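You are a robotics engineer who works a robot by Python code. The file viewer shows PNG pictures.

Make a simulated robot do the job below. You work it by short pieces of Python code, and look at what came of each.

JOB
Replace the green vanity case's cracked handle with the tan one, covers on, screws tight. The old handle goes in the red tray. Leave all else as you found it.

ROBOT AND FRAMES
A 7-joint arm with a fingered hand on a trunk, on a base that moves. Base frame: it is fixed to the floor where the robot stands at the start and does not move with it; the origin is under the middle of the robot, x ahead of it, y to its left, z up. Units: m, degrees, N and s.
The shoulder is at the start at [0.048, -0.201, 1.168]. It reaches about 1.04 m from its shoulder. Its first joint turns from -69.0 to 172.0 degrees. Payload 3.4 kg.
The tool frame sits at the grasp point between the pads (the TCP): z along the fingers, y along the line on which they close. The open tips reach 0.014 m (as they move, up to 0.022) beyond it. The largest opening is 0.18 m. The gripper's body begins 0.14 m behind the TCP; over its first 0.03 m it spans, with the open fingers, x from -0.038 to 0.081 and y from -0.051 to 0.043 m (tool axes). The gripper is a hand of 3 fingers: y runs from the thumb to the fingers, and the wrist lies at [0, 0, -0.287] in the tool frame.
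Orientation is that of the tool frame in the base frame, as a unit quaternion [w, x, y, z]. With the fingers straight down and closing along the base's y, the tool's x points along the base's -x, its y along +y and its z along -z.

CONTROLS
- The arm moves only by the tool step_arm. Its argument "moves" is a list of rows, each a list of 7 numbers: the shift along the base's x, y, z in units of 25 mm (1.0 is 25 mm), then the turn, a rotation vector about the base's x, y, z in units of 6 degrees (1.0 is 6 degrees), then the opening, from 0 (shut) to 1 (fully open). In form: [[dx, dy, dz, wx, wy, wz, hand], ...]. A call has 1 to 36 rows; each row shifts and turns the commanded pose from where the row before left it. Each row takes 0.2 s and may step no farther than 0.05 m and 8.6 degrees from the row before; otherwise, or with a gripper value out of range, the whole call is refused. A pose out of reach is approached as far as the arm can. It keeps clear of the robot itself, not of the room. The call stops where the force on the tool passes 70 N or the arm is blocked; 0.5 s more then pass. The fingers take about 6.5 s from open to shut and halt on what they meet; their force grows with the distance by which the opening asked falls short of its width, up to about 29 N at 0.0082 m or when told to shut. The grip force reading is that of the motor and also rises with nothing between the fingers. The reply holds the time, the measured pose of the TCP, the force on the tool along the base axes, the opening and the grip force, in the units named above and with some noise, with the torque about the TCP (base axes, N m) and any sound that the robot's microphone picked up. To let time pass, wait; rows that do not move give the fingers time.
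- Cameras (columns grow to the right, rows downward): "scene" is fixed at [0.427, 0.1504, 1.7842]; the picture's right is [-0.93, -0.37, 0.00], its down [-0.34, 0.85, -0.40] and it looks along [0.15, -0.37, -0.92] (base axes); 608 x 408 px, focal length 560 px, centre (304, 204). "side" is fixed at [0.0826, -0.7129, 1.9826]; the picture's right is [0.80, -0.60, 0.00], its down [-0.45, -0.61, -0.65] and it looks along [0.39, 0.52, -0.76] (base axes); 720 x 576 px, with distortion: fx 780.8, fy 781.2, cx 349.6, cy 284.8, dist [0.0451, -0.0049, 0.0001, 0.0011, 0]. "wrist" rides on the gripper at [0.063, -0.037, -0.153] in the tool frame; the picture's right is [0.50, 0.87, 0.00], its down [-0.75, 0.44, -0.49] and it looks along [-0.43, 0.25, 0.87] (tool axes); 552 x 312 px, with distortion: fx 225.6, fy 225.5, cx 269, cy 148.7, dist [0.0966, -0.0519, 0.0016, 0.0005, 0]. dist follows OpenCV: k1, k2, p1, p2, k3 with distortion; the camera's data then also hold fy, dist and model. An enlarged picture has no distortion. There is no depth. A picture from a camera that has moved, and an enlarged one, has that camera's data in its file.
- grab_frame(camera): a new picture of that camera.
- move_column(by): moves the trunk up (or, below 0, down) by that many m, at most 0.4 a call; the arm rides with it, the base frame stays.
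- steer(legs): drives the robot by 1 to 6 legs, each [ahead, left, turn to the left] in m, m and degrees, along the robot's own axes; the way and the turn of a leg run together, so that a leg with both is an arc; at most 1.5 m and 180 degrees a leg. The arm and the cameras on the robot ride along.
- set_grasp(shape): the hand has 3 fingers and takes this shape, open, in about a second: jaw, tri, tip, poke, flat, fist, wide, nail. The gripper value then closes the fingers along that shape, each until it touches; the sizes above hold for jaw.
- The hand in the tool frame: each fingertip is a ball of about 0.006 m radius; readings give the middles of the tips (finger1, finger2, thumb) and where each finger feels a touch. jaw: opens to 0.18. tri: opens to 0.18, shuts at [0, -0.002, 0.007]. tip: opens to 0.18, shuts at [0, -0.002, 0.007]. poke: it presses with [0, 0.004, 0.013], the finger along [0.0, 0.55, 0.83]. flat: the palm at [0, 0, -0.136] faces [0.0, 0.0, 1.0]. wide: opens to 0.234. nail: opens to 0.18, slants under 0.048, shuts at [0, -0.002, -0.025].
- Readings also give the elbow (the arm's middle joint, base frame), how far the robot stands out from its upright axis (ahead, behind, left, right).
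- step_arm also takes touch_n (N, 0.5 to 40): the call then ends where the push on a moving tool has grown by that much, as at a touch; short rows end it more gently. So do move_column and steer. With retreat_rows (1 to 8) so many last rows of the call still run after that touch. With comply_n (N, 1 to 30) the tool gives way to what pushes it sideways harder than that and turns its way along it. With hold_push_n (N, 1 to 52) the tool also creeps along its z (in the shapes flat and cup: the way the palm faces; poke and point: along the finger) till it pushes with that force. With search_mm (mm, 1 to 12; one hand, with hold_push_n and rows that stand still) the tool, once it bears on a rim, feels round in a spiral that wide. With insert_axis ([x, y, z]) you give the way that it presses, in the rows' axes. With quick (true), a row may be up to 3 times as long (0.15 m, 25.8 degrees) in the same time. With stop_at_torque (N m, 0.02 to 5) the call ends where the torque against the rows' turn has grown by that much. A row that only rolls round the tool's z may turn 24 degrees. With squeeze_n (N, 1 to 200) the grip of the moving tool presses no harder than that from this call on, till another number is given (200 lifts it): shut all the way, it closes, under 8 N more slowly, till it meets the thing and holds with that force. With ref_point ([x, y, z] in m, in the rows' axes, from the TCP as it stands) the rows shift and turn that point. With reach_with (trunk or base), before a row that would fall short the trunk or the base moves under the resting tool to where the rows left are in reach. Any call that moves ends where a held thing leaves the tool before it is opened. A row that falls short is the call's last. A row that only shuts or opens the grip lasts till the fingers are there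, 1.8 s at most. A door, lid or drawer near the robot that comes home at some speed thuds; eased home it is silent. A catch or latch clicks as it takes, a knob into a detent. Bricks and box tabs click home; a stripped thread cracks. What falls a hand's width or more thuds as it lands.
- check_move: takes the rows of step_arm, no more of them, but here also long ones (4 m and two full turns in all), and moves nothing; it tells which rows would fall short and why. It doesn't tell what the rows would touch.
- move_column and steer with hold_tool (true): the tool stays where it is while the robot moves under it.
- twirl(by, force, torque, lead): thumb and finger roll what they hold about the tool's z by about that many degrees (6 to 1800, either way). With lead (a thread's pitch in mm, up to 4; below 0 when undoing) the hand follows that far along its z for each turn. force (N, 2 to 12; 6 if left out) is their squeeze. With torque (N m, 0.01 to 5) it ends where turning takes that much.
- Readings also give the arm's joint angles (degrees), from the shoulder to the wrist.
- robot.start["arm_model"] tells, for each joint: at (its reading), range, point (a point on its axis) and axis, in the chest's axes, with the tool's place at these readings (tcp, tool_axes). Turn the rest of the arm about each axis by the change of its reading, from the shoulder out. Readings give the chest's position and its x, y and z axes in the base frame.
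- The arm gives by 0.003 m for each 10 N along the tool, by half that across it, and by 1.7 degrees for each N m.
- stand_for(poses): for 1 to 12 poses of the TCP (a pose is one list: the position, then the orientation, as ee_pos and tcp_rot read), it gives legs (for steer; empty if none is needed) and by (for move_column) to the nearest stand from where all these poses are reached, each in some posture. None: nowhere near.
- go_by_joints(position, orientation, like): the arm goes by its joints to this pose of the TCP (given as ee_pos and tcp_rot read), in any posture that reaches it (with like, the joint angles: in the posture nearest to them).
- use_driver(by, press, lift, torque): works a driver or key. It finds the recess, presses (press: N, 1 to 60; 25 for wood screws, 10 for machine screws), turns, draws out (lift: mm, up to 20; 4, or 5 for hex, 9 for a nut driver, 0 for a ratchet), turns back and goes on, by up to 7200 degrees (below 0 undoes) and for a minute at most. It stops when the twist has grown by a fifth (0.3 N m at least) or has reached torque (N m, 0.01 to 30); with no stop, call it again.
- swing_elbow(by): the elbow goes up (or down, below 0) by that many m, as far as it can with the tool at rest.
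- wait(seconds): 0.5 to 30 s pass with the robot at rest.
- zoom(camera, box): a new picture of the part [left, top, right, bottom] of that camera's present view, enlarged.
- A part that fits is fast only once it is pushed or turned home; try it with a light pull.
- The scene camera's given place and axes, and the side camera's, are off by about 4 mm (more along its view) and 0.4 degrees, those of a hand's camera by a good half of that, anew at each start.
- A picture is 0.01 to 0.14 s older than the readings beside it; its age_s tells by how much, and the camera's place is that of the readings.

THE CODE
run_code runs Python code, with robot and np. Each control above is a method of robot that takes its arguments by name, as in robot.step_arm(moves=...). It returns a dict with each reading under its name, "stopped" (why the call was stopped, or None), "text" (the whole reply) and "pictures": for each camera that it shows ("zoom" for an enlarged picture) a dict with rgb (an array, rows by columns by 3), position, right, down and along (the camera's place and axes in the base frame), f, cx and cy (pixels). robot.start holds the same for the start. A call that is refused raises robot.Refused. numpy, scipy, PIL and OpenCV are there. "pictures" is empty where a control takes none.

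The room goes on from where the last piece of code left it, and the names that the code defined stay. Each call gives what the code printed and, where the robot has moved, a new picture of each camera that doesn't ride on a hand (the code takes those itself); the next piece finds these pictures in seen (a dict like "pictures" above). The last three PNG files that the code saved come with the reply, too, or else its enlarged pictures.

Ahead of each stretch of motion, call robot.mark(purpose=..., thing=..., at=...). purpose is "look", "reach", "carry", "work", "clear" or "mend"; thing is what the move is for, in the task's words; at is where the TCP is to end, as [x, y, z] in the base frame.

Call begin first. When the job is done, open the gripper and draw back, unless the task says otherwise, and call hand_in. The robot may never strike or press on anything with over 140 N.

Request:
begin()

```text
The code runs in /workdir/runs/start0.
time_s: 0.0
ee_pos: [0.3024, -0.4131, 1.0852]
tcp_rot: [-0.001, 0.0, 1.0, 0.0]
contact_force: [-0.2, -0.4, 0.1]
torque: [0.02, -0.02, -0.02]
finger_gap: 0.1798
gripper_force: 0.1
shape: jaw
fingertips: [[0.0832, 0.0476, 0.0073], [-0.0829, 0.0478, 0.0073], [0.0005, -0.0964, 0.007]]
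joint angles: [45.3, 108.9, -16.6, 117.9, -65.3, 104.1, 111.8]
elbow: [-0.0032, -0.5679, 1.2768]
trunk travel left (down, up): [-0.276, 0.266]
robot x, y, heading: [0.0014, 0.0001, -0.2]
stands out: [0.395, 0.256, 0.235, 0.654]
chest position: [0.0298, -0.0067, 1.1705]
chest axes: [[0.9954, 0.0006, -0.096], [0.0, 1.0, 0.0059], [0.0961, -0.0059, 0.9954]]
at 0 s; pictures: scene, side
```

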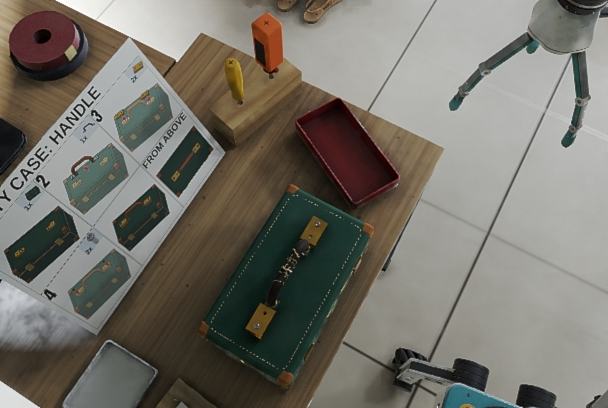

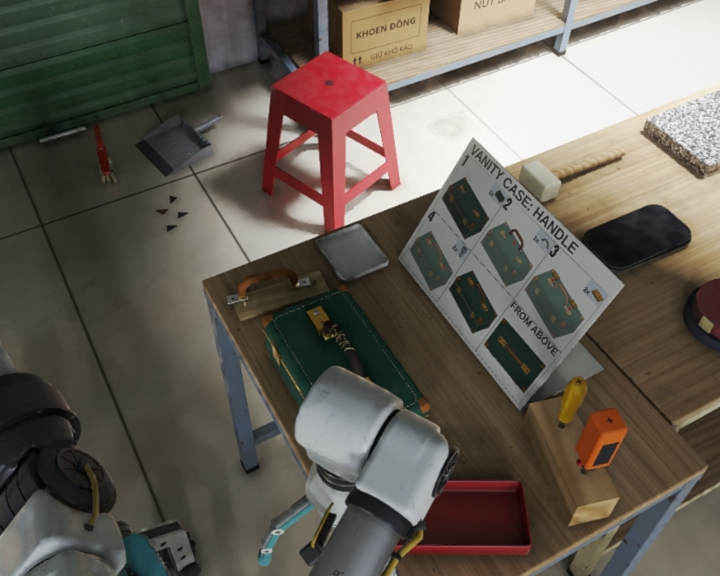

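```python
from PIL import Image
import cv2
def save(p,name):
    Image.fromarray(p['rgb'] if isinstance(p,dict) else p).save(name)
def zoom(cam,box,name=None):
    r=robot.zoom(camera=cam,box=box)
    p=r['pictures']['zoom']
    if name: save(p,name)
    return p
print(robot.start.keys())
print(robot.start['arm_model'])
p=zoom('side',[390,130,630,410],'a.png'); print({k:v for k,v in p.items() if k!='rgb'},p['rgb'].shape)
p=zoom('scene',[0,30,230,340],'b.png')
p=zoom('scene',[190,170,400,400],'c.png')
```

```text
dict_keys(['stopped', 'text', 'time_s', 'ee_pos', 'tcp_rot', 'contact_force', 'torque', 'finger_gap', 'gripper_force', 'shape', 'fingertips', 'joint angles', 'elbow', 'trunk travel left (down, up)', 'robot x, y, heading', 'stands out', 'chest position', 'chest axes', 'pictures', 'arm_model'])
{'at': [45.25, 108.92, -16.58, 117.93, -65.26, 104.11, 111.76], 'range': [[-66.0, 170.0], [-23.0, 147.0], [-147.0, 147.0], [2.0, 144.0], [-164.0, 164.0], [-115.0, 115.0], [-172.0, 172.0]], 'point': [[0.0182, -0.1191, 0.0012], [0.0181, -0.1941, 0.0016], [-0.0086, -0.3031, 0.0286], [-0.0431, -0.5604, 0.1073], [0.0626, -0.5473, 0.1584], [0.2491, -0.3981, 0.234], [0.2544, -0.3987, 0.1793]], 'axis': [[-0.0006, -1.0, 0.0059], [-0.7029, -0.0038, -0.7113], [-0.2312, -0.9445, 0.2335], [-0.4442, 0.316, 0.8384], [0.8731, 0.3627, 0.3258], [-0.3685, 0.9285, -0.0461], [0.0967, -0.011, -0.9953]], 'slides': [False, False, False, False, False, False, False], 'tcp': [0.2768, -0.4012, -0.0518], 'tool_axes': [[-0.9953, -0.0006, -0.0967], [0.0005, 0.9999, -0.011], [0.0967, -0.011, -0.9953]]}
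{'position': array([ 0.0826, -0.7129,  1.9826]), 'right': array([ 0.8013, -0.5982,  0.    ]), 'down': array([-0.4535, -0.6075, -0.6521]), 'along': array([ 0.3901,  0.5225, -0.7581]), 'f': 1616.9, 'cx': 29.8, 'cy': 319.7, 'age_s': 0.089} (579, 720, 3)
at 0 s; pictures: a.png, b.png, c.png
```

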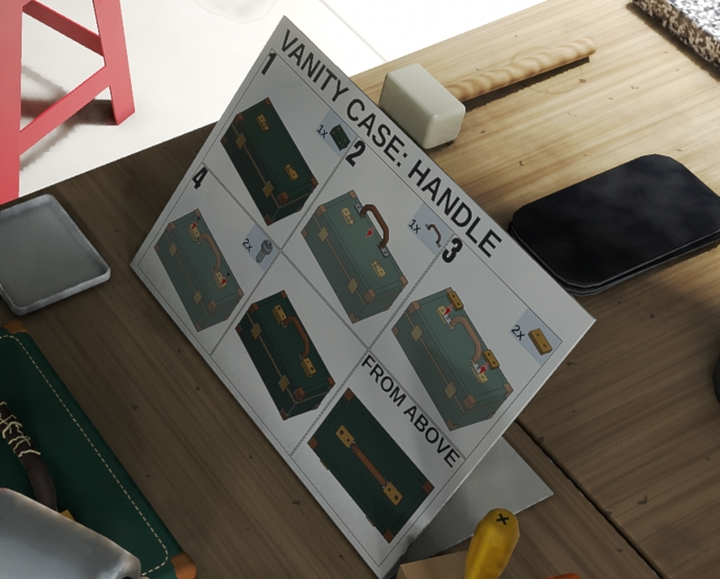

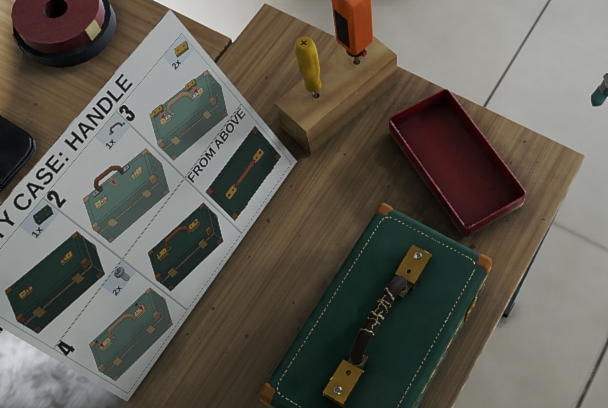

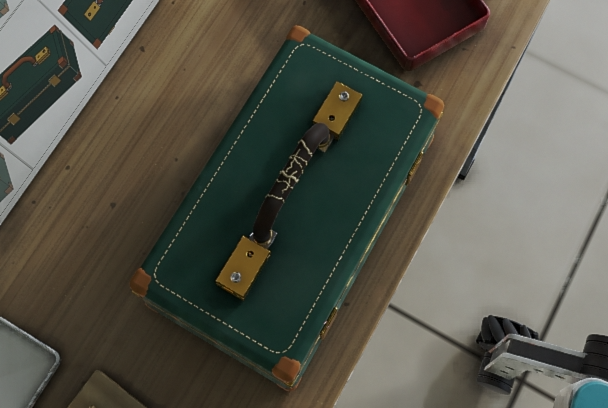

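```python
p=zoom('side',[430,160,530,250],'a.png')
p=zoom('side',[465,205,565,295],'b.png')
p=zoom('side',[515,255,615,345],'c.png')
```

```text
at 0 s; pictures: a.png, b.png, c.png
```

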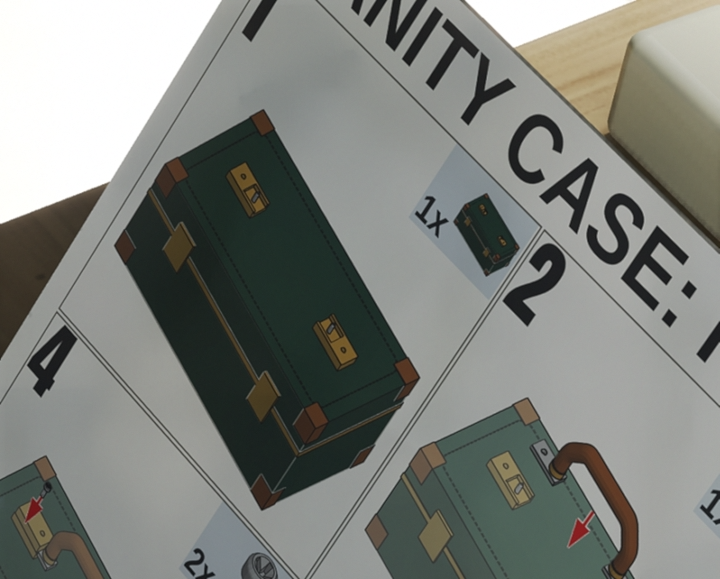

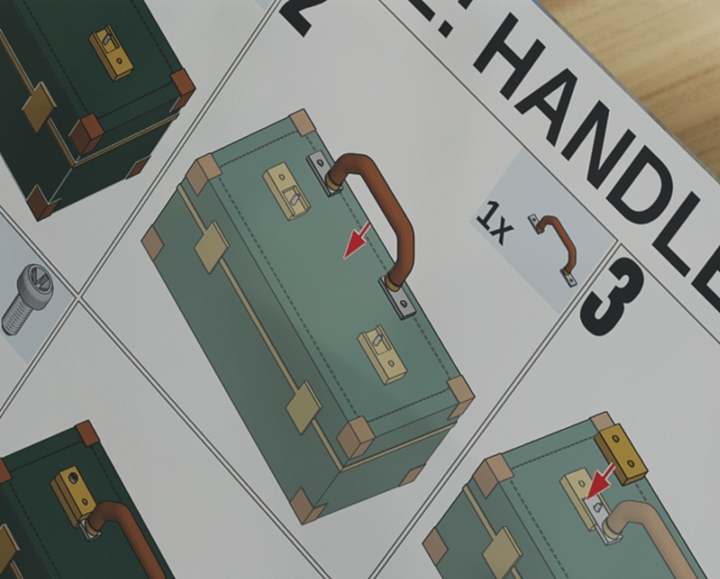

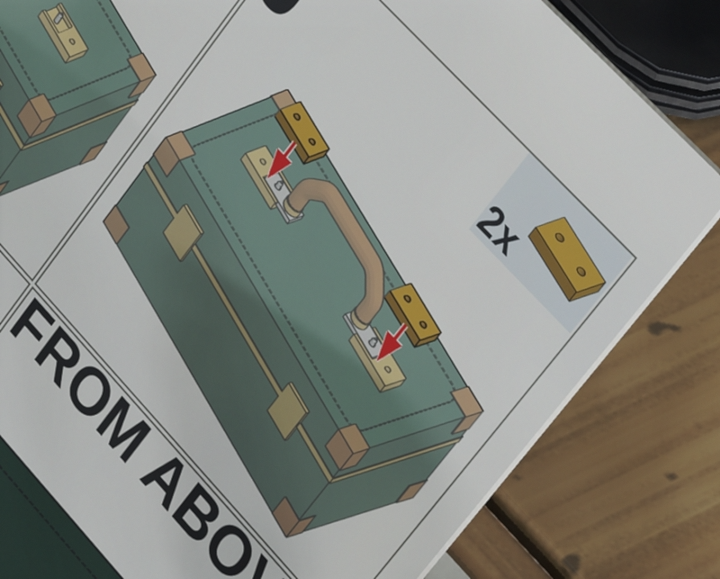

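```python
p=zoom('side',[220,250,340,330],'a.png')
p=zoom('scene',[235,280,305,350],'b.png')
p=zoom('scene',[275,205,345,275],'c.png')
```

```text
at 0 s; pictures: a.png, b.png, c.png
```

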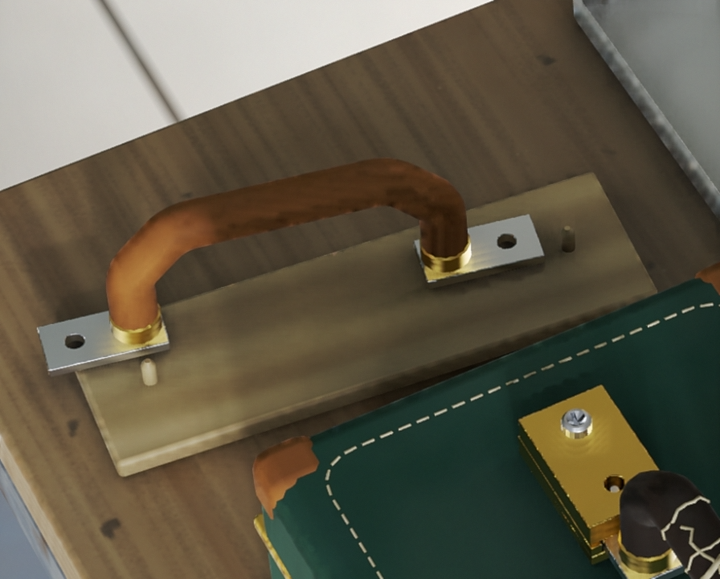

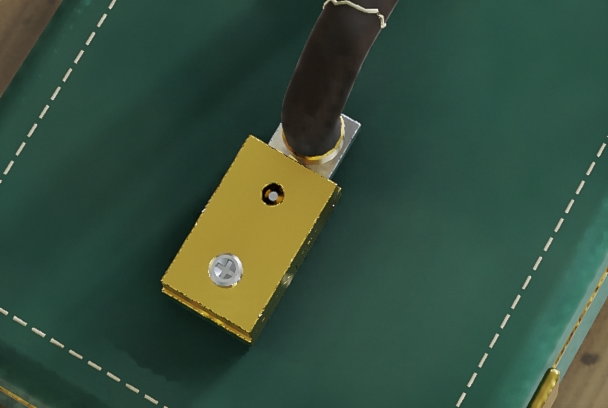

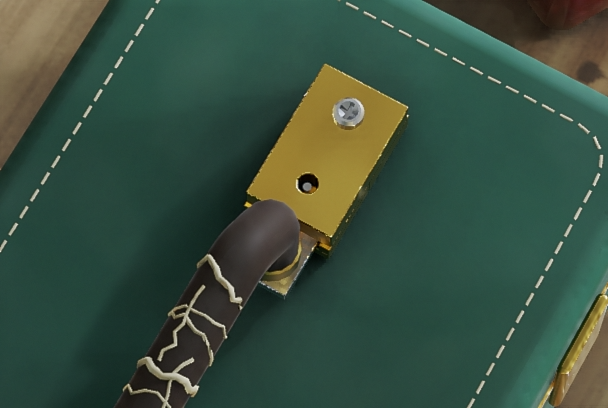

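```python
p=zoom('side',[520,365,650,525],'a.png')
p=zoom('scene',[200,0,320,150],'b.png')
p=zoom('side',[280,290,400,386],'c.png')
```

```text
at 0 s; pictures: a.png, b.png, c.png
```

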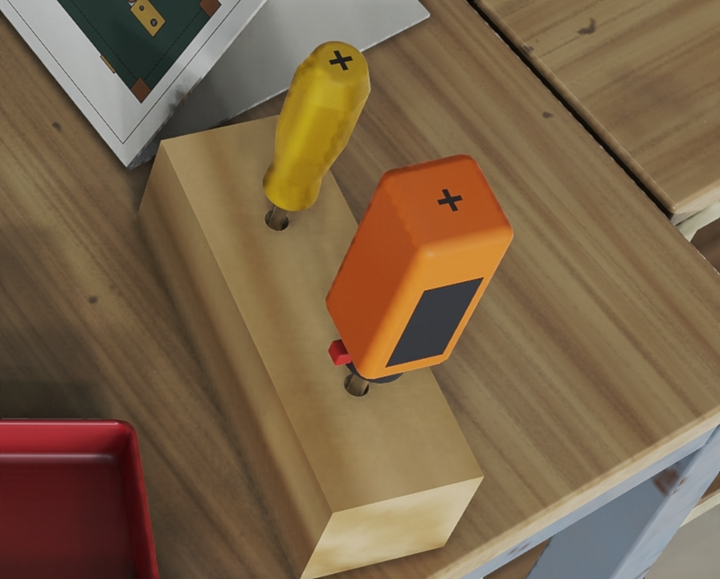

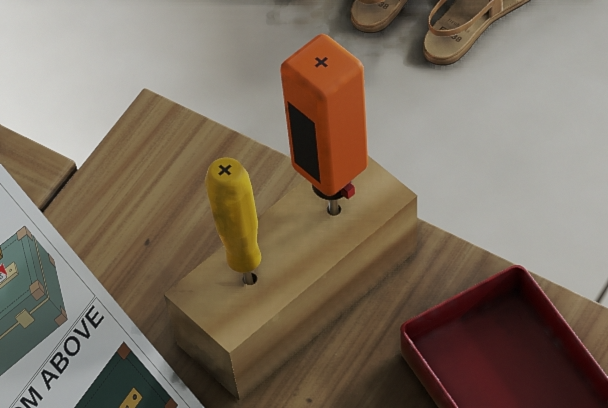

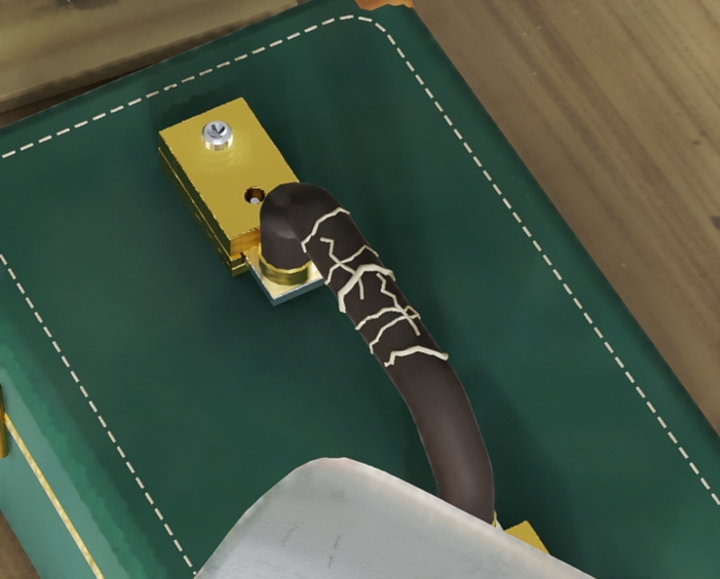

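```python
p=zoom('side',[400,215,500,305],'a.png')
p=zoom('scene',[135,105,235,205],'b.png')
p=zoom('side',[305,210,405,290],'c.png')
```

```text
at 0 s; pictures: a.png, b.png, c.png
```

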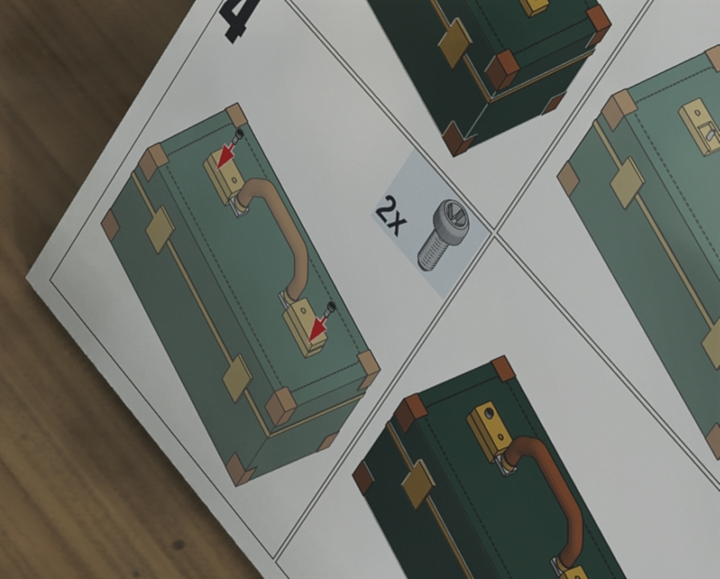

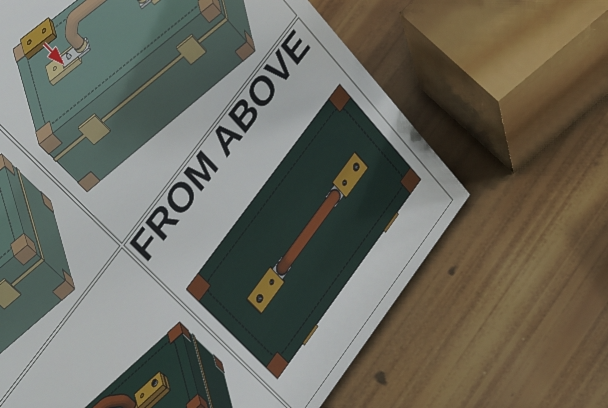

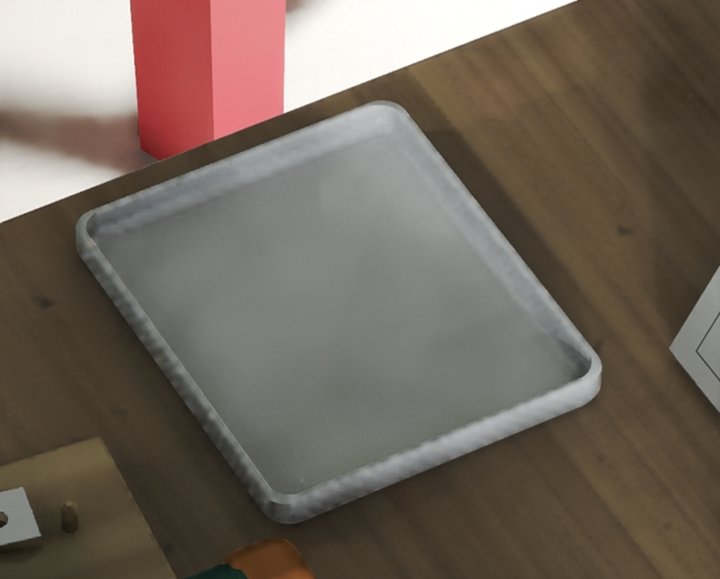

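```python
p=zoom('scene',[130,350,230,408],'a.png')
p=zoom('scene',[240,0,310,90],'b.png')
p=zoom('side',[560,395,650,485],'c.png')
```

```text
at 0 s; pictures: a.png, b.png, c.png
```

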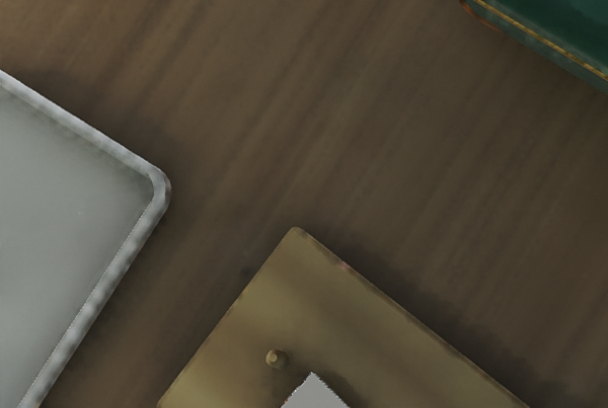

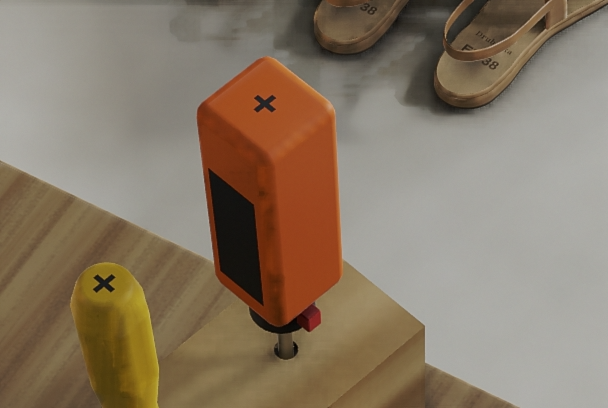

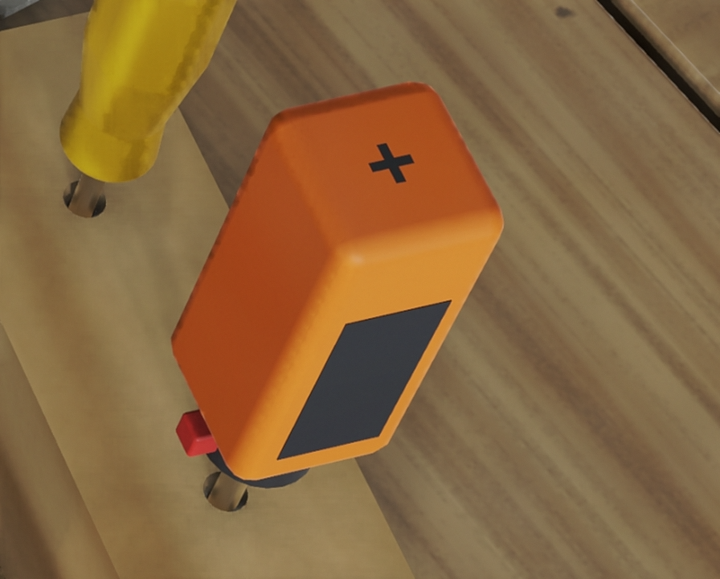

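```python
from scipy.spatial.transform import Rotation as Rot
np.set_printoptions(precision=4,suppress=True,linewidth=150)
def Kd(p):
    K=np.array([[p['f'],0,p['cx']],[0,p.get('fy',p['f']),p['cy']],[0,0,1.]])
    d=np.array(p.get('dist',[0,0,0,0,0]),float)
    return K,d
def ray(p,u,v):
    K,d=Kd(p)
    x,y=cv2.undistortPoints(np.array([[[u,v]]],float),K,d)[0,0]
    r=x*np.array(p['right'])+y*np.array(p['down'])+np.array(p['along'])
    return np.array(p['position'],float),r/np.linalg.norm(r)
def proj(p,X):
    K,d=Kd(p); X=np.atleast_2d(X)-np.array(p['position'])
    c=np.stack([X@p['right'],X@p['down'],X@p['along']],1)
    return cv2.projectPoints(c,np.zeros(3),np.zeros(3),K,d)[0][:,0]
def tri(*obs):
    A=np.zeros((3,3));b=np.zeros(3);rs=[]
    for p,u,v in obs:
        o,r=ray(p,u,v);M=np.eye(3)-np.outer(r,r);A+=M;b+=M@o;rs.append((o,M))
    X=np.linalg.solve(A,b)
    return X,np.array([np.linalg.norm(M@(X-o)) for o,M in rs])
def onz(p,u,v,z):
    o,r=ray(p,u,v);return o+r*(z-o[2])/r[2]
Z={}
Z['sA']=zoom('side',[220,250,340,330]);Z['cA']=zoom('scene',[235,280,305,350]);Z['cB']=zoom('scene',[275,205,345,275])
Z['sD']=zoom('side',[520,365,650,525]);Z['cD']=zoom('scene',[200,0,320,150]);Z['sC']=zoom('side',[280,290,400,386])
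Z['cN']=zoom('scene',[130,350,230,408]);Z['cE']=zoom('scene',[240,0,310,90]);Z['sE']=zoom('side',[560,395,650,485])
Z['sT']=zoom('side',[305,210,405,290]);Z['cC']=zoom('scene',[190,170,400,400])
S0=robot.start['pictures']
print({k:v for k,v in S0['side'].items() if k!='rgb'})
print('screwA',tri((Z['sC'],217,131),(Z['cA'],226,269)))
print('screwA',tri((Z['sA'],576,419),(Z['cA'],226,269)))
print('holeA',tri((Z['sC'],255,196),(Z['cA'],273,194)))
print('cov A c1',tri((Z['sC'],243,97),(Z['cA'],162,281)))
print('cov A c2',tri((Z['sC'],159,133),(Z['cA'],250,333)))
print('cov A c3',tri((Z['sC'],231,238),(Z['cA'],339,185)))
print('E top',tri((Z['sE'],391,163),(Z['cE'],264,103)))
print('E hole',tri((Z['sE'],226,491),(Z['cE'],286,350)))
print('Y top',tri((Z['sD'],341,60),(Z['cE'],104,283)))
print('Y hole',tri((Z['sE'],85,198),(Z['cD'],250,279)))
print('block c',tri((Z['sD'],161,141),(Z['cD'],232,352)))
print('block c',tri((Z['sD'],333,512),(Z['cD'],417,195)))
print('block bottom',tri((Z['sD'],139,212),(Z['cD'],239,399)))
print('peg',tri((Z['sA'],568,229),(Z['cN'],273,357)))
print('board c',tri((Z['sA'],657,292),(Z['cN'],296,226)))
print('tab c',tri((Z['sA'],544,256),(Z['cN'],312,372)))
print('table c',tri((S0['side'],708,467),(S0['scene'],201,33)))
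```

```text
{'position': array([ 0.0826, -0.7129,  1.9826]), 'right': array([ 0.8013, -0.5982,  0.    ]), 'down': array([-0.4535, -0.6075, -0.6521]), 'along': array([ 0.3901,  0.5225, -0.7581]), 'f': 780.8, 'cx': 349.6, 'cy': 284.8, 'fy': 781.2, 'dist': array([ 0.0451, -0.0049,  0.0001,  0.0011,  0.    ]), 'model': 'radial', 'age_s': 0.089}
screwA (array([0.5575, 0.0178, 0.9002]), array([0.003, 0.003]))
screwA (array([0.5574, 0.0179, 0.9002]), array([0.0031, 0.0031]))
holeA (array([ 0.5543, -0.0062,  0.8962]), array([0.0031, 0.0031]))
cov A c1 (array([0.5729, 0.0266, 0.8962]), array([0.0029, 0.0029]))
cov A c2 (array([0.5453, 0.0305, 0.8957]), array([0.003, 0.003]))
cov A c3 (array([ 0.5388, -0.0151,  0.897 ]), array([0.0027, 0.0027]))
E top (array([ 0.7408, -0.4642,  0.9977]), array([0.0046, 0.0046]))
E hole (array([ 0.7401, -0.4629,  0.8401]), array([0.0046, 0.0046]))
Y top (array([ 0.7763, -0.3827,  0.9674]), array([0.0043, 0.0043]))
Y hole (array([ 0.7733, -0.3841,  0.8404]), array([0.0045, 0.0045]))
block c (array([ 0.7597, -0.3226,  0.8416]), array([0.0041, 0.0041]))
block c (array([ 0.6872, -0.498 ,  0.8406]), array([0.0049, 0.0049]))
block bottom (array([ 0.7622, -0.3217,  0.7734]), array([0.004, 0.004]))
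peg (array([0.653 , 0.1646, 0.7854]), array([0.0033, 0.0033]))
board c (array([0.6653, 0.1307, 0.7757]), array([0.0032, 0.0032]))
tab c (array([0.6425, 0.1642, 0.7789]), array([0.0033, 0.0033]))
table c (array([ 0.9598, -0.5641,  0.7646]), array([0.006, 0.006]))
at 0 s; pictures: 028_zoom.png, 029_zoom.png, 030_zoom.png
```

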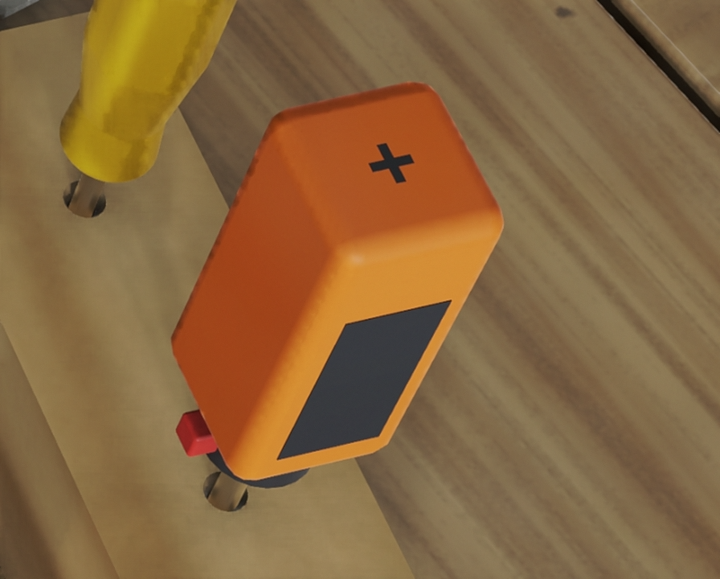

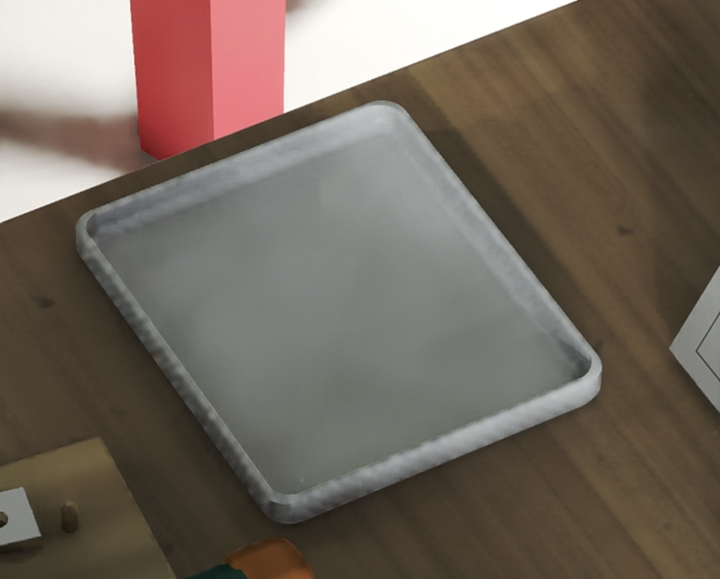

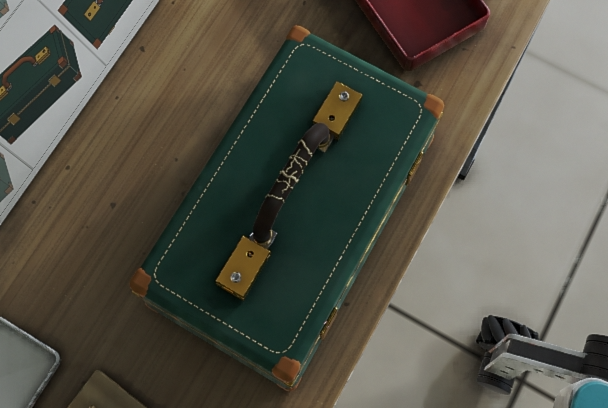

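```python
def Rq(q): return Rot.from_quat([q[1],q[2],q[3],q[0]])
def tips(r): return np.array(r['ee_pos'])+Rq(r['tcp_rot']).apply(np.array(r['fingertips']))
st=robot.start
T=tips(st);print(T);print(proj(S0['scene'],T));print(proj(S0['side'],T))
def draw(p,pts,name=None,rad=0.006,col=(255,0,0),sc=1):
    im=p['rgb'].copy()
    if sc!=1: im=cv2.resize(im,None,fx=sc,fy=sc,interpolation=cv2.INTER_CUBIC)
    for X,(u,v) in zip(np.atleast_2d(pts),proj(p,pts)):
        d=(X-p['position'])@p['along']
        cv2.circle(im,(int(((u+.5)*sc-.5)*16),int(((v+.5)*sc-.5)*16)),int(rad*p['f']/d*16*sc),col,1,cv2.LINE_AA,4)
    if name: save(im,name)
    return im
Z['h0c']=zoom('scene',[435,50,600,160]);Z['h0s']=zoom('side',[245,480,365,576])
draw(Z['h0c'],T,'a.png');draw(Z['h0s'],T,'b.png')
r=robot.grab_frame(camera='wrist');W0=r['pictures']['wrist'];print({k:v for k,v in W0.items() if k!='rgb'});print(r.keys())
draw(W0,T,'c.png',sc=2)
```

```text
[[ 0.2192 -0.3655  1.0781]
 [ 0.3853 -0.3653  1.0777]
 [ 0.3019 -0.5095  1.0782]]
[[570.5194 142.4281]
 [458.6941 106.4335]
 [535.5487  50.1199]]
[[265.8061 555.2199]
 [377.1455 476.8579]
 [398.2313 613.9823]]
{'position': array([ 0.2392, -0.4508,  1.2388]), 'right': array([-0.4989,  0.8666,  0.0014]), 'down': array([0.7547, 0.4337, 0.4923]), 'along': array([ 0.4261,  0.2467, -0.8704]), 'f': 225.6, 'cx': 269.0, 'cy': 148.7, 'fy': 225.5, 'dist': array([ 0.0966, -0.0519,  0.0016,  0.0005,  0.    ]), 'model': 'radial', 'age_s': 0.025}
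dict_keys(['stopped', 'text', 'taken', 'pictures'])
at 0 s; pictures: a.png, b.png, c.png
```

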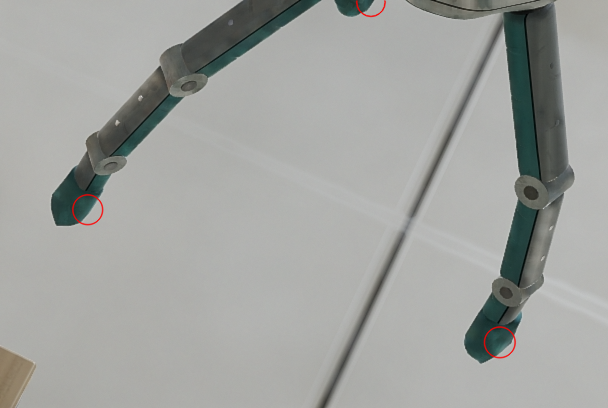

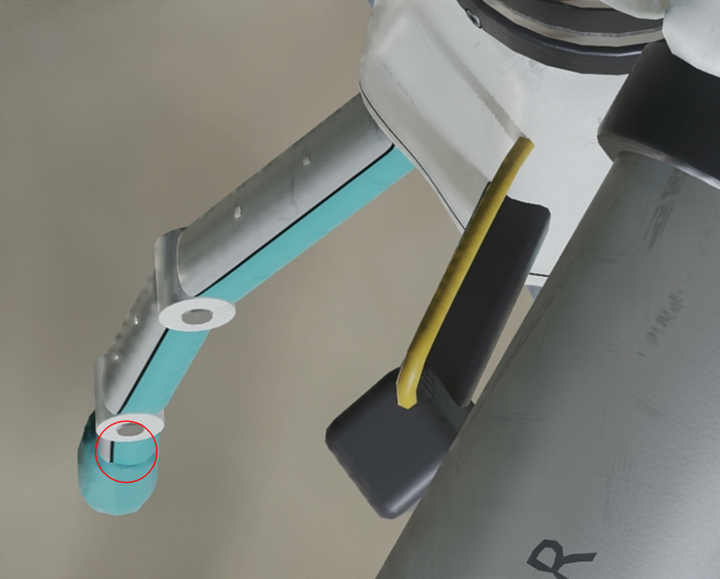

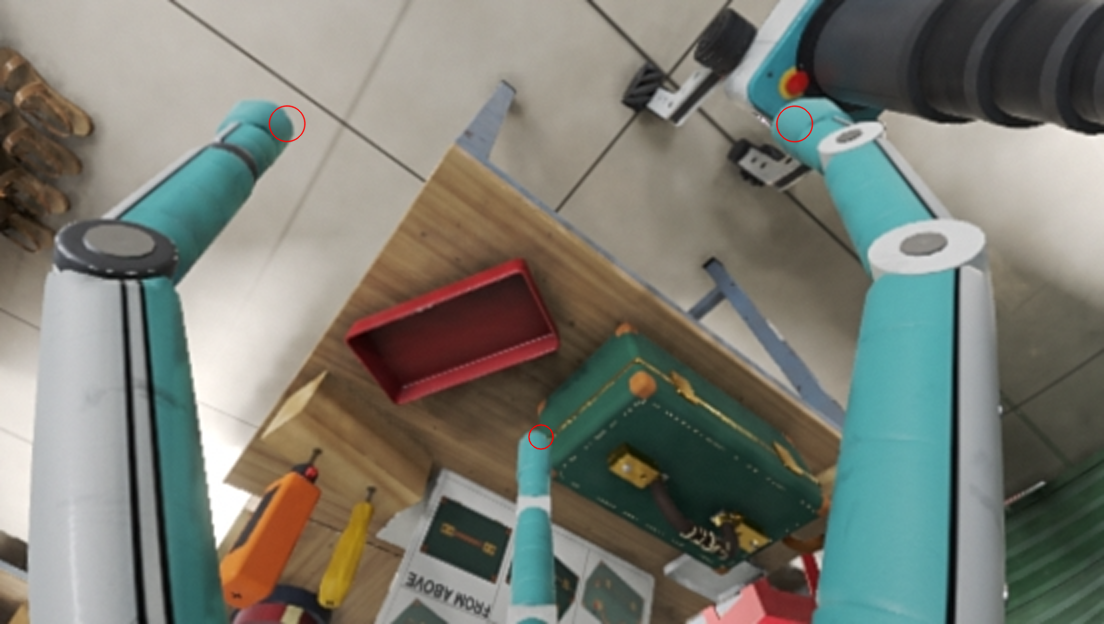

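```python
Z['w0D']=zoom('wrist',[95,215,205,310],'a.png')
Z['w0C']=zoom('wrist',[295,215,395,285],'b.png')
Z['w0E']=zoom('wrist',[125,215,215,266],'c.png')
print({k:v for k,v in Z['w0D'].items() if k!='rgb'})
```

```text
{'position': array([ 0.2392, -0.4508,  1.2388]), 'right': array([-0.4989,  0.8666,  0.0014]), 'down': array([0.7547, 0.4337, 0.4923]), 'along': array([ 0.4261,  0.2467, -0.8704]), 'f': 775.2, 'cx': 669.3, 'cy': -218.6, 'age_s': 0.025}
at 0 s; pictures: a.png, b.png, c.png
```

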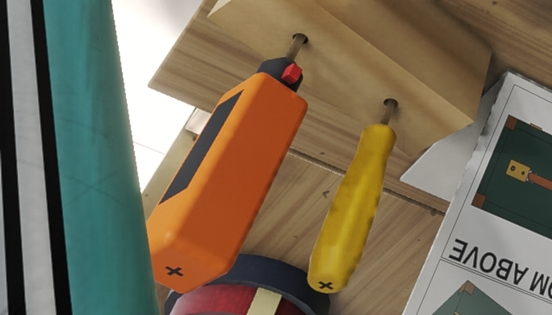

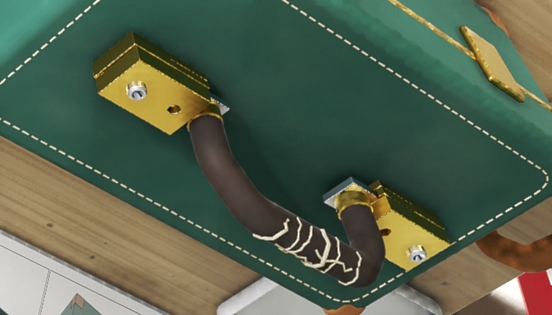

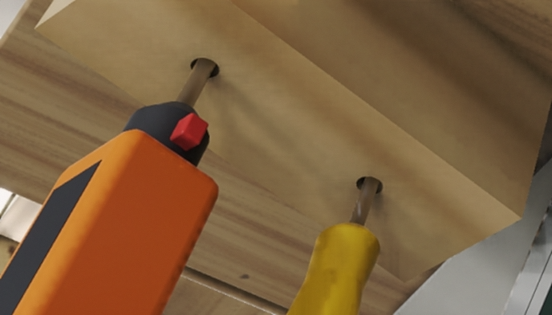

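```python
from scipy.optimize import least_squares
for k,p in Z.items(): p['cam']={'s':'side','c':'scene','w':'wrist'}.get(k[0],None)
Z['h0c']['cam']='scene';Z['h0s']['cam']='side';S0['side']['cam']='side';S0['scene']['cam']='scene';W0['cam']='wrist'
for k in ['w0D','w0C','w0E']: Z[k]['view']='w0'
W0['view']='w0'
OBS=[]
def ob(name,*a):
    for p,u,v in a: OBS.append((name,p,u,v))
ob('sA',(Z['sC'],217,131),(Z['cA'],226,269.5),(Z['w0C'],418,256))
ob('hA',(Z['sC'],255,196),(Z['cA'],273,194))
ob('sB',(Z['cB'],348,110.5),(Z['w0C'],136.5,93.5))
ob('hB',(Z['cB'],307.5,183.5),(Z['w0C'],174,110))
ob('A1',(Z['sC'],243,97),(Z['cA'],162,281),(Z['w0C'],407,271))
ob('A2',(Z['sC'],159,133),(Z['cA'],250,333),(Z['w0C'],450,245))
ob('A3',(Z['sC'],231,238),(Z['cA'],339,185))
ob('B1',(Z['cB'],325,64),(Z['w0C'],98,93))
ob('B2',(Z['cB'],408,108),(Z['w0C'],140,59))
ob('B4',(Z['cB'],247,189),(Z['w0C'],170,135))
ob('Et',(Z['sE'],391,163),(Z['cE'],264,103),(Z['w0D'],175,271))
ob('Eh',(Z['sE'],226,491),(Z['cE'],286,350),(Z['w0E'],205,68))
ob('Yt',(Z['sD'],341,60),(Z['cE'],104,283),(Z['w0D'],325.5,285))
ob('Yh',(Z['sE'],85,198),(Z['cD'],250,279),(Z['w0E'],369.5,186))
ob('k1',(Z['sD'],161,141),(Z['cD'],232,352),(Z['w0E'],521,219))
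ob('k2',(Z['sD'],333,512),(Z['cD'],417,195))
ob('k3',(Z['sD'],483,477),(Z['w0E'],35,27))
ob('peg',(Z['sA'],568,229),(Z['cN'],273,357))
ob('tab',(Z['sA'],544,256),(Z['cN'],312,372))
ob('tc',(Z['cD'],145,88),(Z['w0D'],148,86))
CAL={c:np.zeros(6) for c in ['scene','side','wrist']};VIEW={}
def cal(p,CAL_=None,VIEW_=None):
    C=CAL_ or CAL;V=VIEW if VIEW_ is None else VIEW_
    c=C[p['cam']]+V.get(p.get('view'),np.zeros(6))
    R=np.stack([p['right'],p['down'],p['along']],1)
    q=dict(p);q['position']=p['position']+R@c[:3];R2=R@Rot.from_rotvec(c[3:]).as_matrix()
    q['right'],q['down'],q['along']=R2.T
    return q
PTS={};KNOWN={};SAMEZ=[['hA','hB','A1','A2','A3','B1','B2','B4'],['sA','sB'],['Eh','Yh','k1','k2','k3']]
def bundle(verbose=True):
    names=sorted({o[0] for o in OBS});views=sorted({o[1]['view'] for o in OBS if 'view' in o[1]})
    X0=[]
    for n in names:
        oo=[(cal(p),u,v) for m,p,u,v in OBS if m==n]
        X0.append(KNOWN[n][0] if n in KNOWN else tri(*oo)[0])
    cs=['scene','side','wrist']
    x0=np.concatenate([np.concatenate([CAL[c] for c in cs]),np.concatenate([VIEW.get(v,np.zeros(6)) for v in views]),np.ravel(X0)])
    sg={'scene':np.r_[.003,.003,.005,[np.radians(.3)]*3],'side':np.r_[.003,.003,.005,[np.radians(.3)]*3],'wrist':np.r_[.0017,.0017,.003,[np.radians(.18)]*3]}
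    sv=np.r_[[.0003]*3,[np.radians(.08)]*3]
    def un(x):
        C={c:x[6*i:6*i+6] for i,c in enumerate(cs)};V={v:x[18+6*i:24+6*i] for i,v in enumerate(views)}
        P=dict(zip(names,x[18+6*len(views):].reshape(-1,3)));return C,V,P
    def f(x):
        C,V,P=un(x);res=[];cc={}
        for n,p,u,v in OBS:
            if id(p) not in cc: cc[id(p)]=cal(p,C,V)
            res.append((proj(cc[id(p)],P[n])[0]-[u,v])/1.0)
        for c in cs: res.append(C[c]/sg[c])
        for v in views: res.append(V[v]/sv)
        for n,(X,s) in KNOWN.items():
            if n in P: res.append((P[n]-X)/s)
        for g in SAMEZ:
            z=np.array([P[n][2] for n in g if n in P]);res.append((z-z.mean())/.0003)
        return np.concatenate(res)
    s=least_squares(f,x0,x_scale=1e-3,loss='soft_l1',f_scale=2.5)
    C,V,P=un(s.x);CAL.update(C);VIEW.update(V);PTS.update(P)
    cov=np.linalg.inv(s.jac.T@s.jac);sd=np.sqrt(np.diag(cov))[18+6*len(views):].reshape(-1,3)
    if verbose:
        for c in cs: print(c,C[c][:3]*1e3,np.degrees(C[c][3:]))
        for v in views: print(v,V[v][:3]*1e3,np.degrees(V[v][3:]))
        r=f(s.x)[:2*len(OBS)].reshape(-1,2)
        for i,n in enumerate(names): print(n,P[n],'sd',(sd[i]*1e3).round(1),'res',[round(float(np.linalg.norm(r[j])),1) for j,o in enumerate(OBS) if o[0]==n])
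bundle()
draw(cal(Z['h0c']),T,'a.png');draw(cal(Z['h0s']),T,'b.png');draw(cal(W0),T,'c.png',sc=2);
```

```text
scene [ 1.0074 -2.4571  0.6123] [-0.0203  0.2933  0.0659]
side [-0.8368 -3.1278 -1.2591] [ 0.0979  0.1102 -0.1588]
wrist [ 0.1759 -0.499   2.6715] [ 0.0896 -0.0719 -0.1394]
w0 [ 0.0055 -0.0154  0.0252] [ 0.0174 -0.0141 -0.0265]
A1 [0.5698 0.0231 0.9087] sd [2.9 3.  3.9] res [0.3, 0.4, 0.4]
A2 [0.5424 0.027  0.9086] sd [2.8 3.  3.8] res [0.9, 0.5, 0.5]
A3 [ 0.5361 -0.0179  0.9088] sd [2.8 2.8 3.8] res [1.5, 1.3]
B1 [ 0.5396 -0.1914  0.9086] sd [2.7 2.3 3.8] res [0.3, 0.4]
B2 [ 0.5123 -0.1875  0.9085] sd [2.6 2.3 3.8] res [0.4, 0.9]
B4 [ 0.5462 -0.147   0.9089] sd [2.7 2.4 3.8] res [0.8, 1.3]
Eh [ 0.7349 -0.4622  0.8526] sd [3.6 2.2 4.5] res [0.3, 0.7, 0.3]
Et [ 0.7358 -0.4633  1.0081] sd [3.4 2.1 3.7] res [0.9, 1.0, 0.7]
Yh [ 0.768  -0.384   0.8527] sd [3.8 2.2 4.5] res [0.3, 0.4, 0.4]
Yt [ 0.7711 -0.3826  0.9782] sd [3.5 2.2 3.8] res [0.1, 0.3, 0.5]
hA [ 0.5513 -0.0092  0.9086] sd [2.8 2.9 3.8] res [0.4, 0.3]
hB [ 0.5309 -0.1551  0.9088] sd [2.7 2.4 3.8] res [0.2, 0.5]
k1 [ 0.7552 -0.3228  0.8529] sd [3.7 2.3 4.5] res [0.5, 1.5, 0.6]
k2 [ 0.6825 -0.4969  0.8527] sd [3.4 2.2 4.6] res [0.3, 0.5]
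k3 [ 0.7457 -0.5242  0.8527] sd [3.7 2.3 4.5] res [0.3, 0.3]
peg [0.6485 0.1588 0.8006] sd [3.5 3.9 4.8] res [0.4, 0.3]
sA [0.5546 0.0146 0.9122] sd [2.8 2.9 3.8] res [0.6, 0.3, 0.5]
sB [ 0.5278 -0.179   0.9121] sd [2.7 2.3 3.8] res [0.2, 0.3]
tab [0.6382 0.1585 0.7942] sd [3.5 3.9 4.9] res [0.5, 0.4]
tc [ 0.9501 -0.5619  0.7817] sd [5.2 2.9 5.6] res [0.6, 0.5]
at 0 s; pictures: a.png, b.png, c.png
```

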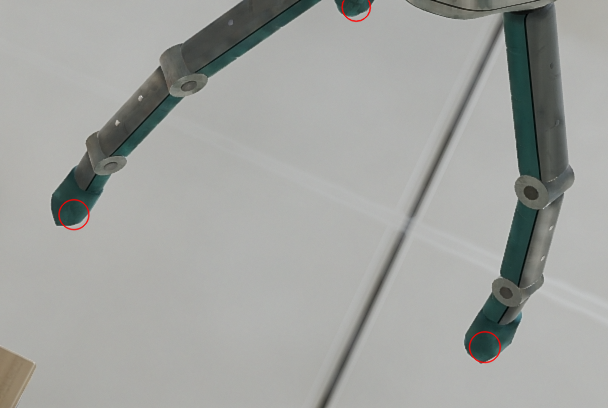

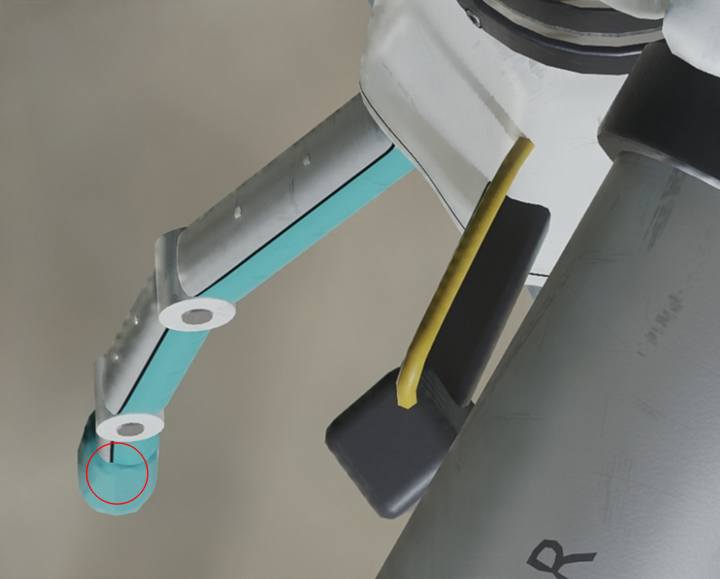

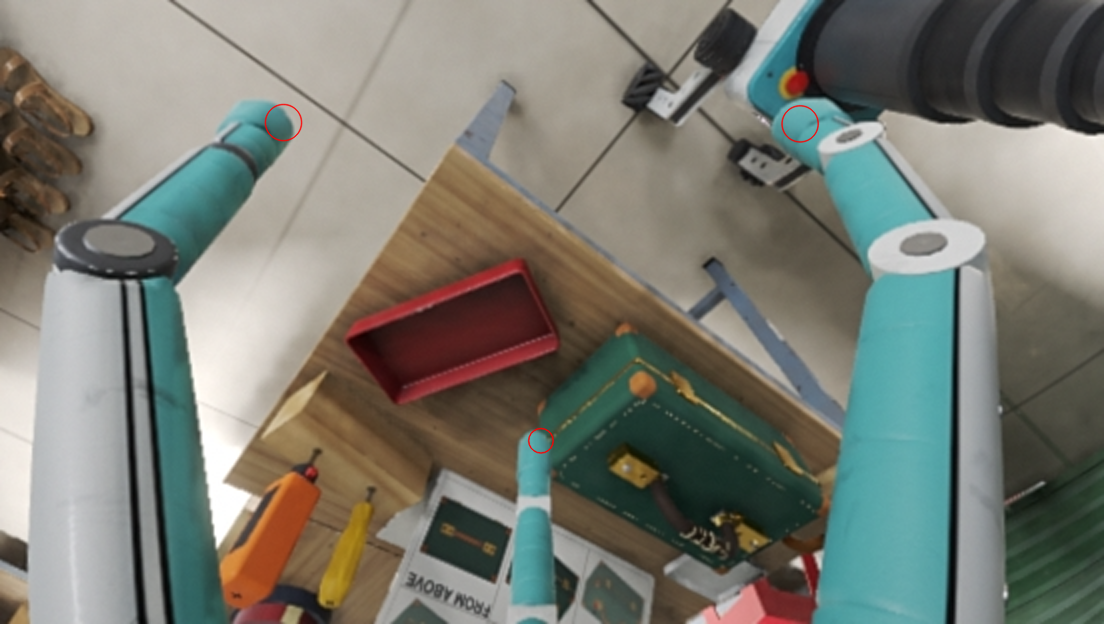

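```python
cs,ss=cal(S0['scene']),cal(S0['side'])
print('sheet top R',tri((cs,130,37),(ss,624,285)));print('sheet bot R',tri((cs,225,152),(ss,520,409)));print('sheet bot L',tri((cs,96,334),(ss,399,258)))
print('red tray',tri((cs,295,124),(ss,521,482)),tri((cs,339,98),(ss,531,547)))
for uv in [(295,124),(339,98),(400,177),(356,204)]: print(onz(cs,*uv,0.812))
print('table',[onz(cs,*uv,0.785) for uv in [(444,148),(308,407),(201,33)]],onz(ss,203,280,.785))
print('lid stitch',tri((cal(Z['sC']),358,17),(cal(Z['cC']),153,277)))
print('case',[onz(cal(Z['cC']),*uv,0.893) for uv in [(295,25),(445,100),(291,380),(130,285)]])
a=cal(Z['sA'])
print('new handle holes',onz(a,74,341,.7942),onz(a,507,240,.7942))
print('tab corners',[onz(a,*uv,.7942) for uv in [(38,327),(49,372),(170,344),(529,215),(544,256),(428,282),(415,240)]])
print('board',[onz(a,*uv,.791) for uv in [(121,468),(595,172),(657,292)]])
print('pegs',onz(a,148,364,.8006),onz(a,568,229,.8006))
print('grey tray',[onz(cal(Z['sT']),*uv,.795) for uv in [(70,212),(398,95),(610,375),(278,512)]])
e,ce,we=cal(Z['sE']),cal(Z['cE']),cal(Z['w0E'])
print('bar end',tri((e,186,432),(ce,315,318),(we,191,127)))
print('E corners',[onz(e,*uv,1.005) for uv in [(272,112),(432,80),(506,222),(350,262)]])
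print('E bottom corner',tri((e,172,345),(ce,283,326),(we,219,182)))
def qyaw(psi):
    # fingers down; psi = turn about base z from the start pose
    R=Rot.from_euler('z',psi,degrees=True)*Rot.from_euler('y',180,degrees=True);q=R.as_quat();return [q[3],q[0],q[1],q[2]]
for psi in [-90,-45,0,45,90,135,180]:
    print(psi,robot.stand_for(poses=[[.77,-.383,.94]+qyaw(psi),[.77,-.383,1.06]+qyaw(psi),[.55,.015,1.08]+qyaw(psi),[.56,.19,.83]+qyaw(psi),[.735,-.463,1.08]+qyaw(psi)])['text'])
Z['sY']=zoom('side',[540,370,610,432],'a.png');Z['cY']=zoom('scene',[200,50,270,110],'b.png');Z['w0Y']=zoom('wrist',[150,250,200,305],'c.png')
```

```text
sheet top R (array([ 0.9166, -0.3221,  1.0477]), array([0.0002, 0.0002]))
sheet bot R (array([ 0.7701, -0.3001,  0.7923]), array([0.0002, 0.0002]))
sheet bot L (array([0.8293, 0.112 , 0.7897]), array([0.0003, 0.0003]))
red tray (array([ 0.6619, -0.4046,  0.8081]), array([0.002, 0.002])) (array([ 0.5976, -0.4918,  0.8129]), array([0.0004, 0.0004]))
[ 0.6591 -0.4014  0.812 ]
[ 0.5981 -0.4926  0.812 ]
[ 0.4262 -0.3662  0.812 ]
[ 0.4863 -0.2812  0.812 ]
table [array([ 0.3629, -0.4762,  0.785 ]), array([0.4391, 0.0873, 0.785 ]), array([ 0.949 , -0.5581,  0.785 ])] [0.4728 0.3056 0.785 ]
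lid stitch (array([0.6252, 0.0391, 0.8921]), array([0.0012, 0.0012]))
case [array([ 0.6022, -0.2385,  0.893 ]), array([ 0.4382, -0.2179,  0.893 ]), array([0.4785, 0.0748, 0.893 ]), array([0.6421, 0.0527, 0.893 ])]
new handle holes [0.4921 0.2204 0.7942] [0.6321 0.1717 0.7942]
tab corners [array([0.4857, 0.2326, 0.7942]), array([0.4786, 0.2139, 0.7942]), array([0.5169, 0.2004, 0.7942]), array([0.6444, 0.1765, 0.7942]), array([0.638 , 0.1584, 0.7942]), array([0.6003, 0.1721, 0.7942]), array([0.6072, 0.1901, 0.7942])]
board [array([0.4777, 0.1678, 0.791 ]), array([0.6752, 0.1816, 0.791 ]), array([0.6608, 0.1252, 0.791 ])]
pegs [0.5043 0.1925 0.8006] [0.6484 0.1588 0.8006]
grey tray [array([0.7168, 0.2566, 0.795 ]), array([0.8239, 0.2381, 0.795 ]), array([0.8039, 0.1112, 0.795 ]), array([0.6964, 0.1259, 0.795 ])]
bar end (array([ 0.7163, -0.4556,  0.8921]), array([0.001 , 0.0004, 0.001 ]))
E corners [array([ 0.7263, -0.4377,  1.005 ]), array([ 0.7618, -0.4536,  1.005 ]), array([ 0.7466, -0.488 ,  1.005 ]), array([ 0.711 , -0.4741,  1.005 ])]
E bottom corner (array([ 0.7242, -0.4394,  0.9029]), array([0.0005, 0.0003, 0.0005]))
-90 legs: [[0.15, -0.075, 0.0]]
by: 0.0
-45 legs: [[0.15, -0.075, 0.0]]
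by: 0.0
0 legs: [[0.15, -0.075, 0.0]]
by: 0.0
45 legs: [[0.15, -0.075, 0.0]]
by: 0.0
90 legs: [[0.15, -0.075, 0.0]]
by: 0.0
135 legs: [[0.15, -0.075, 0.0]]
by: 0.0
180 legs: [[0.15, -0.075, 0.0]]
by: 0.0
at 0 s; pictures: scene, side, a.png, b.png, c.png
```

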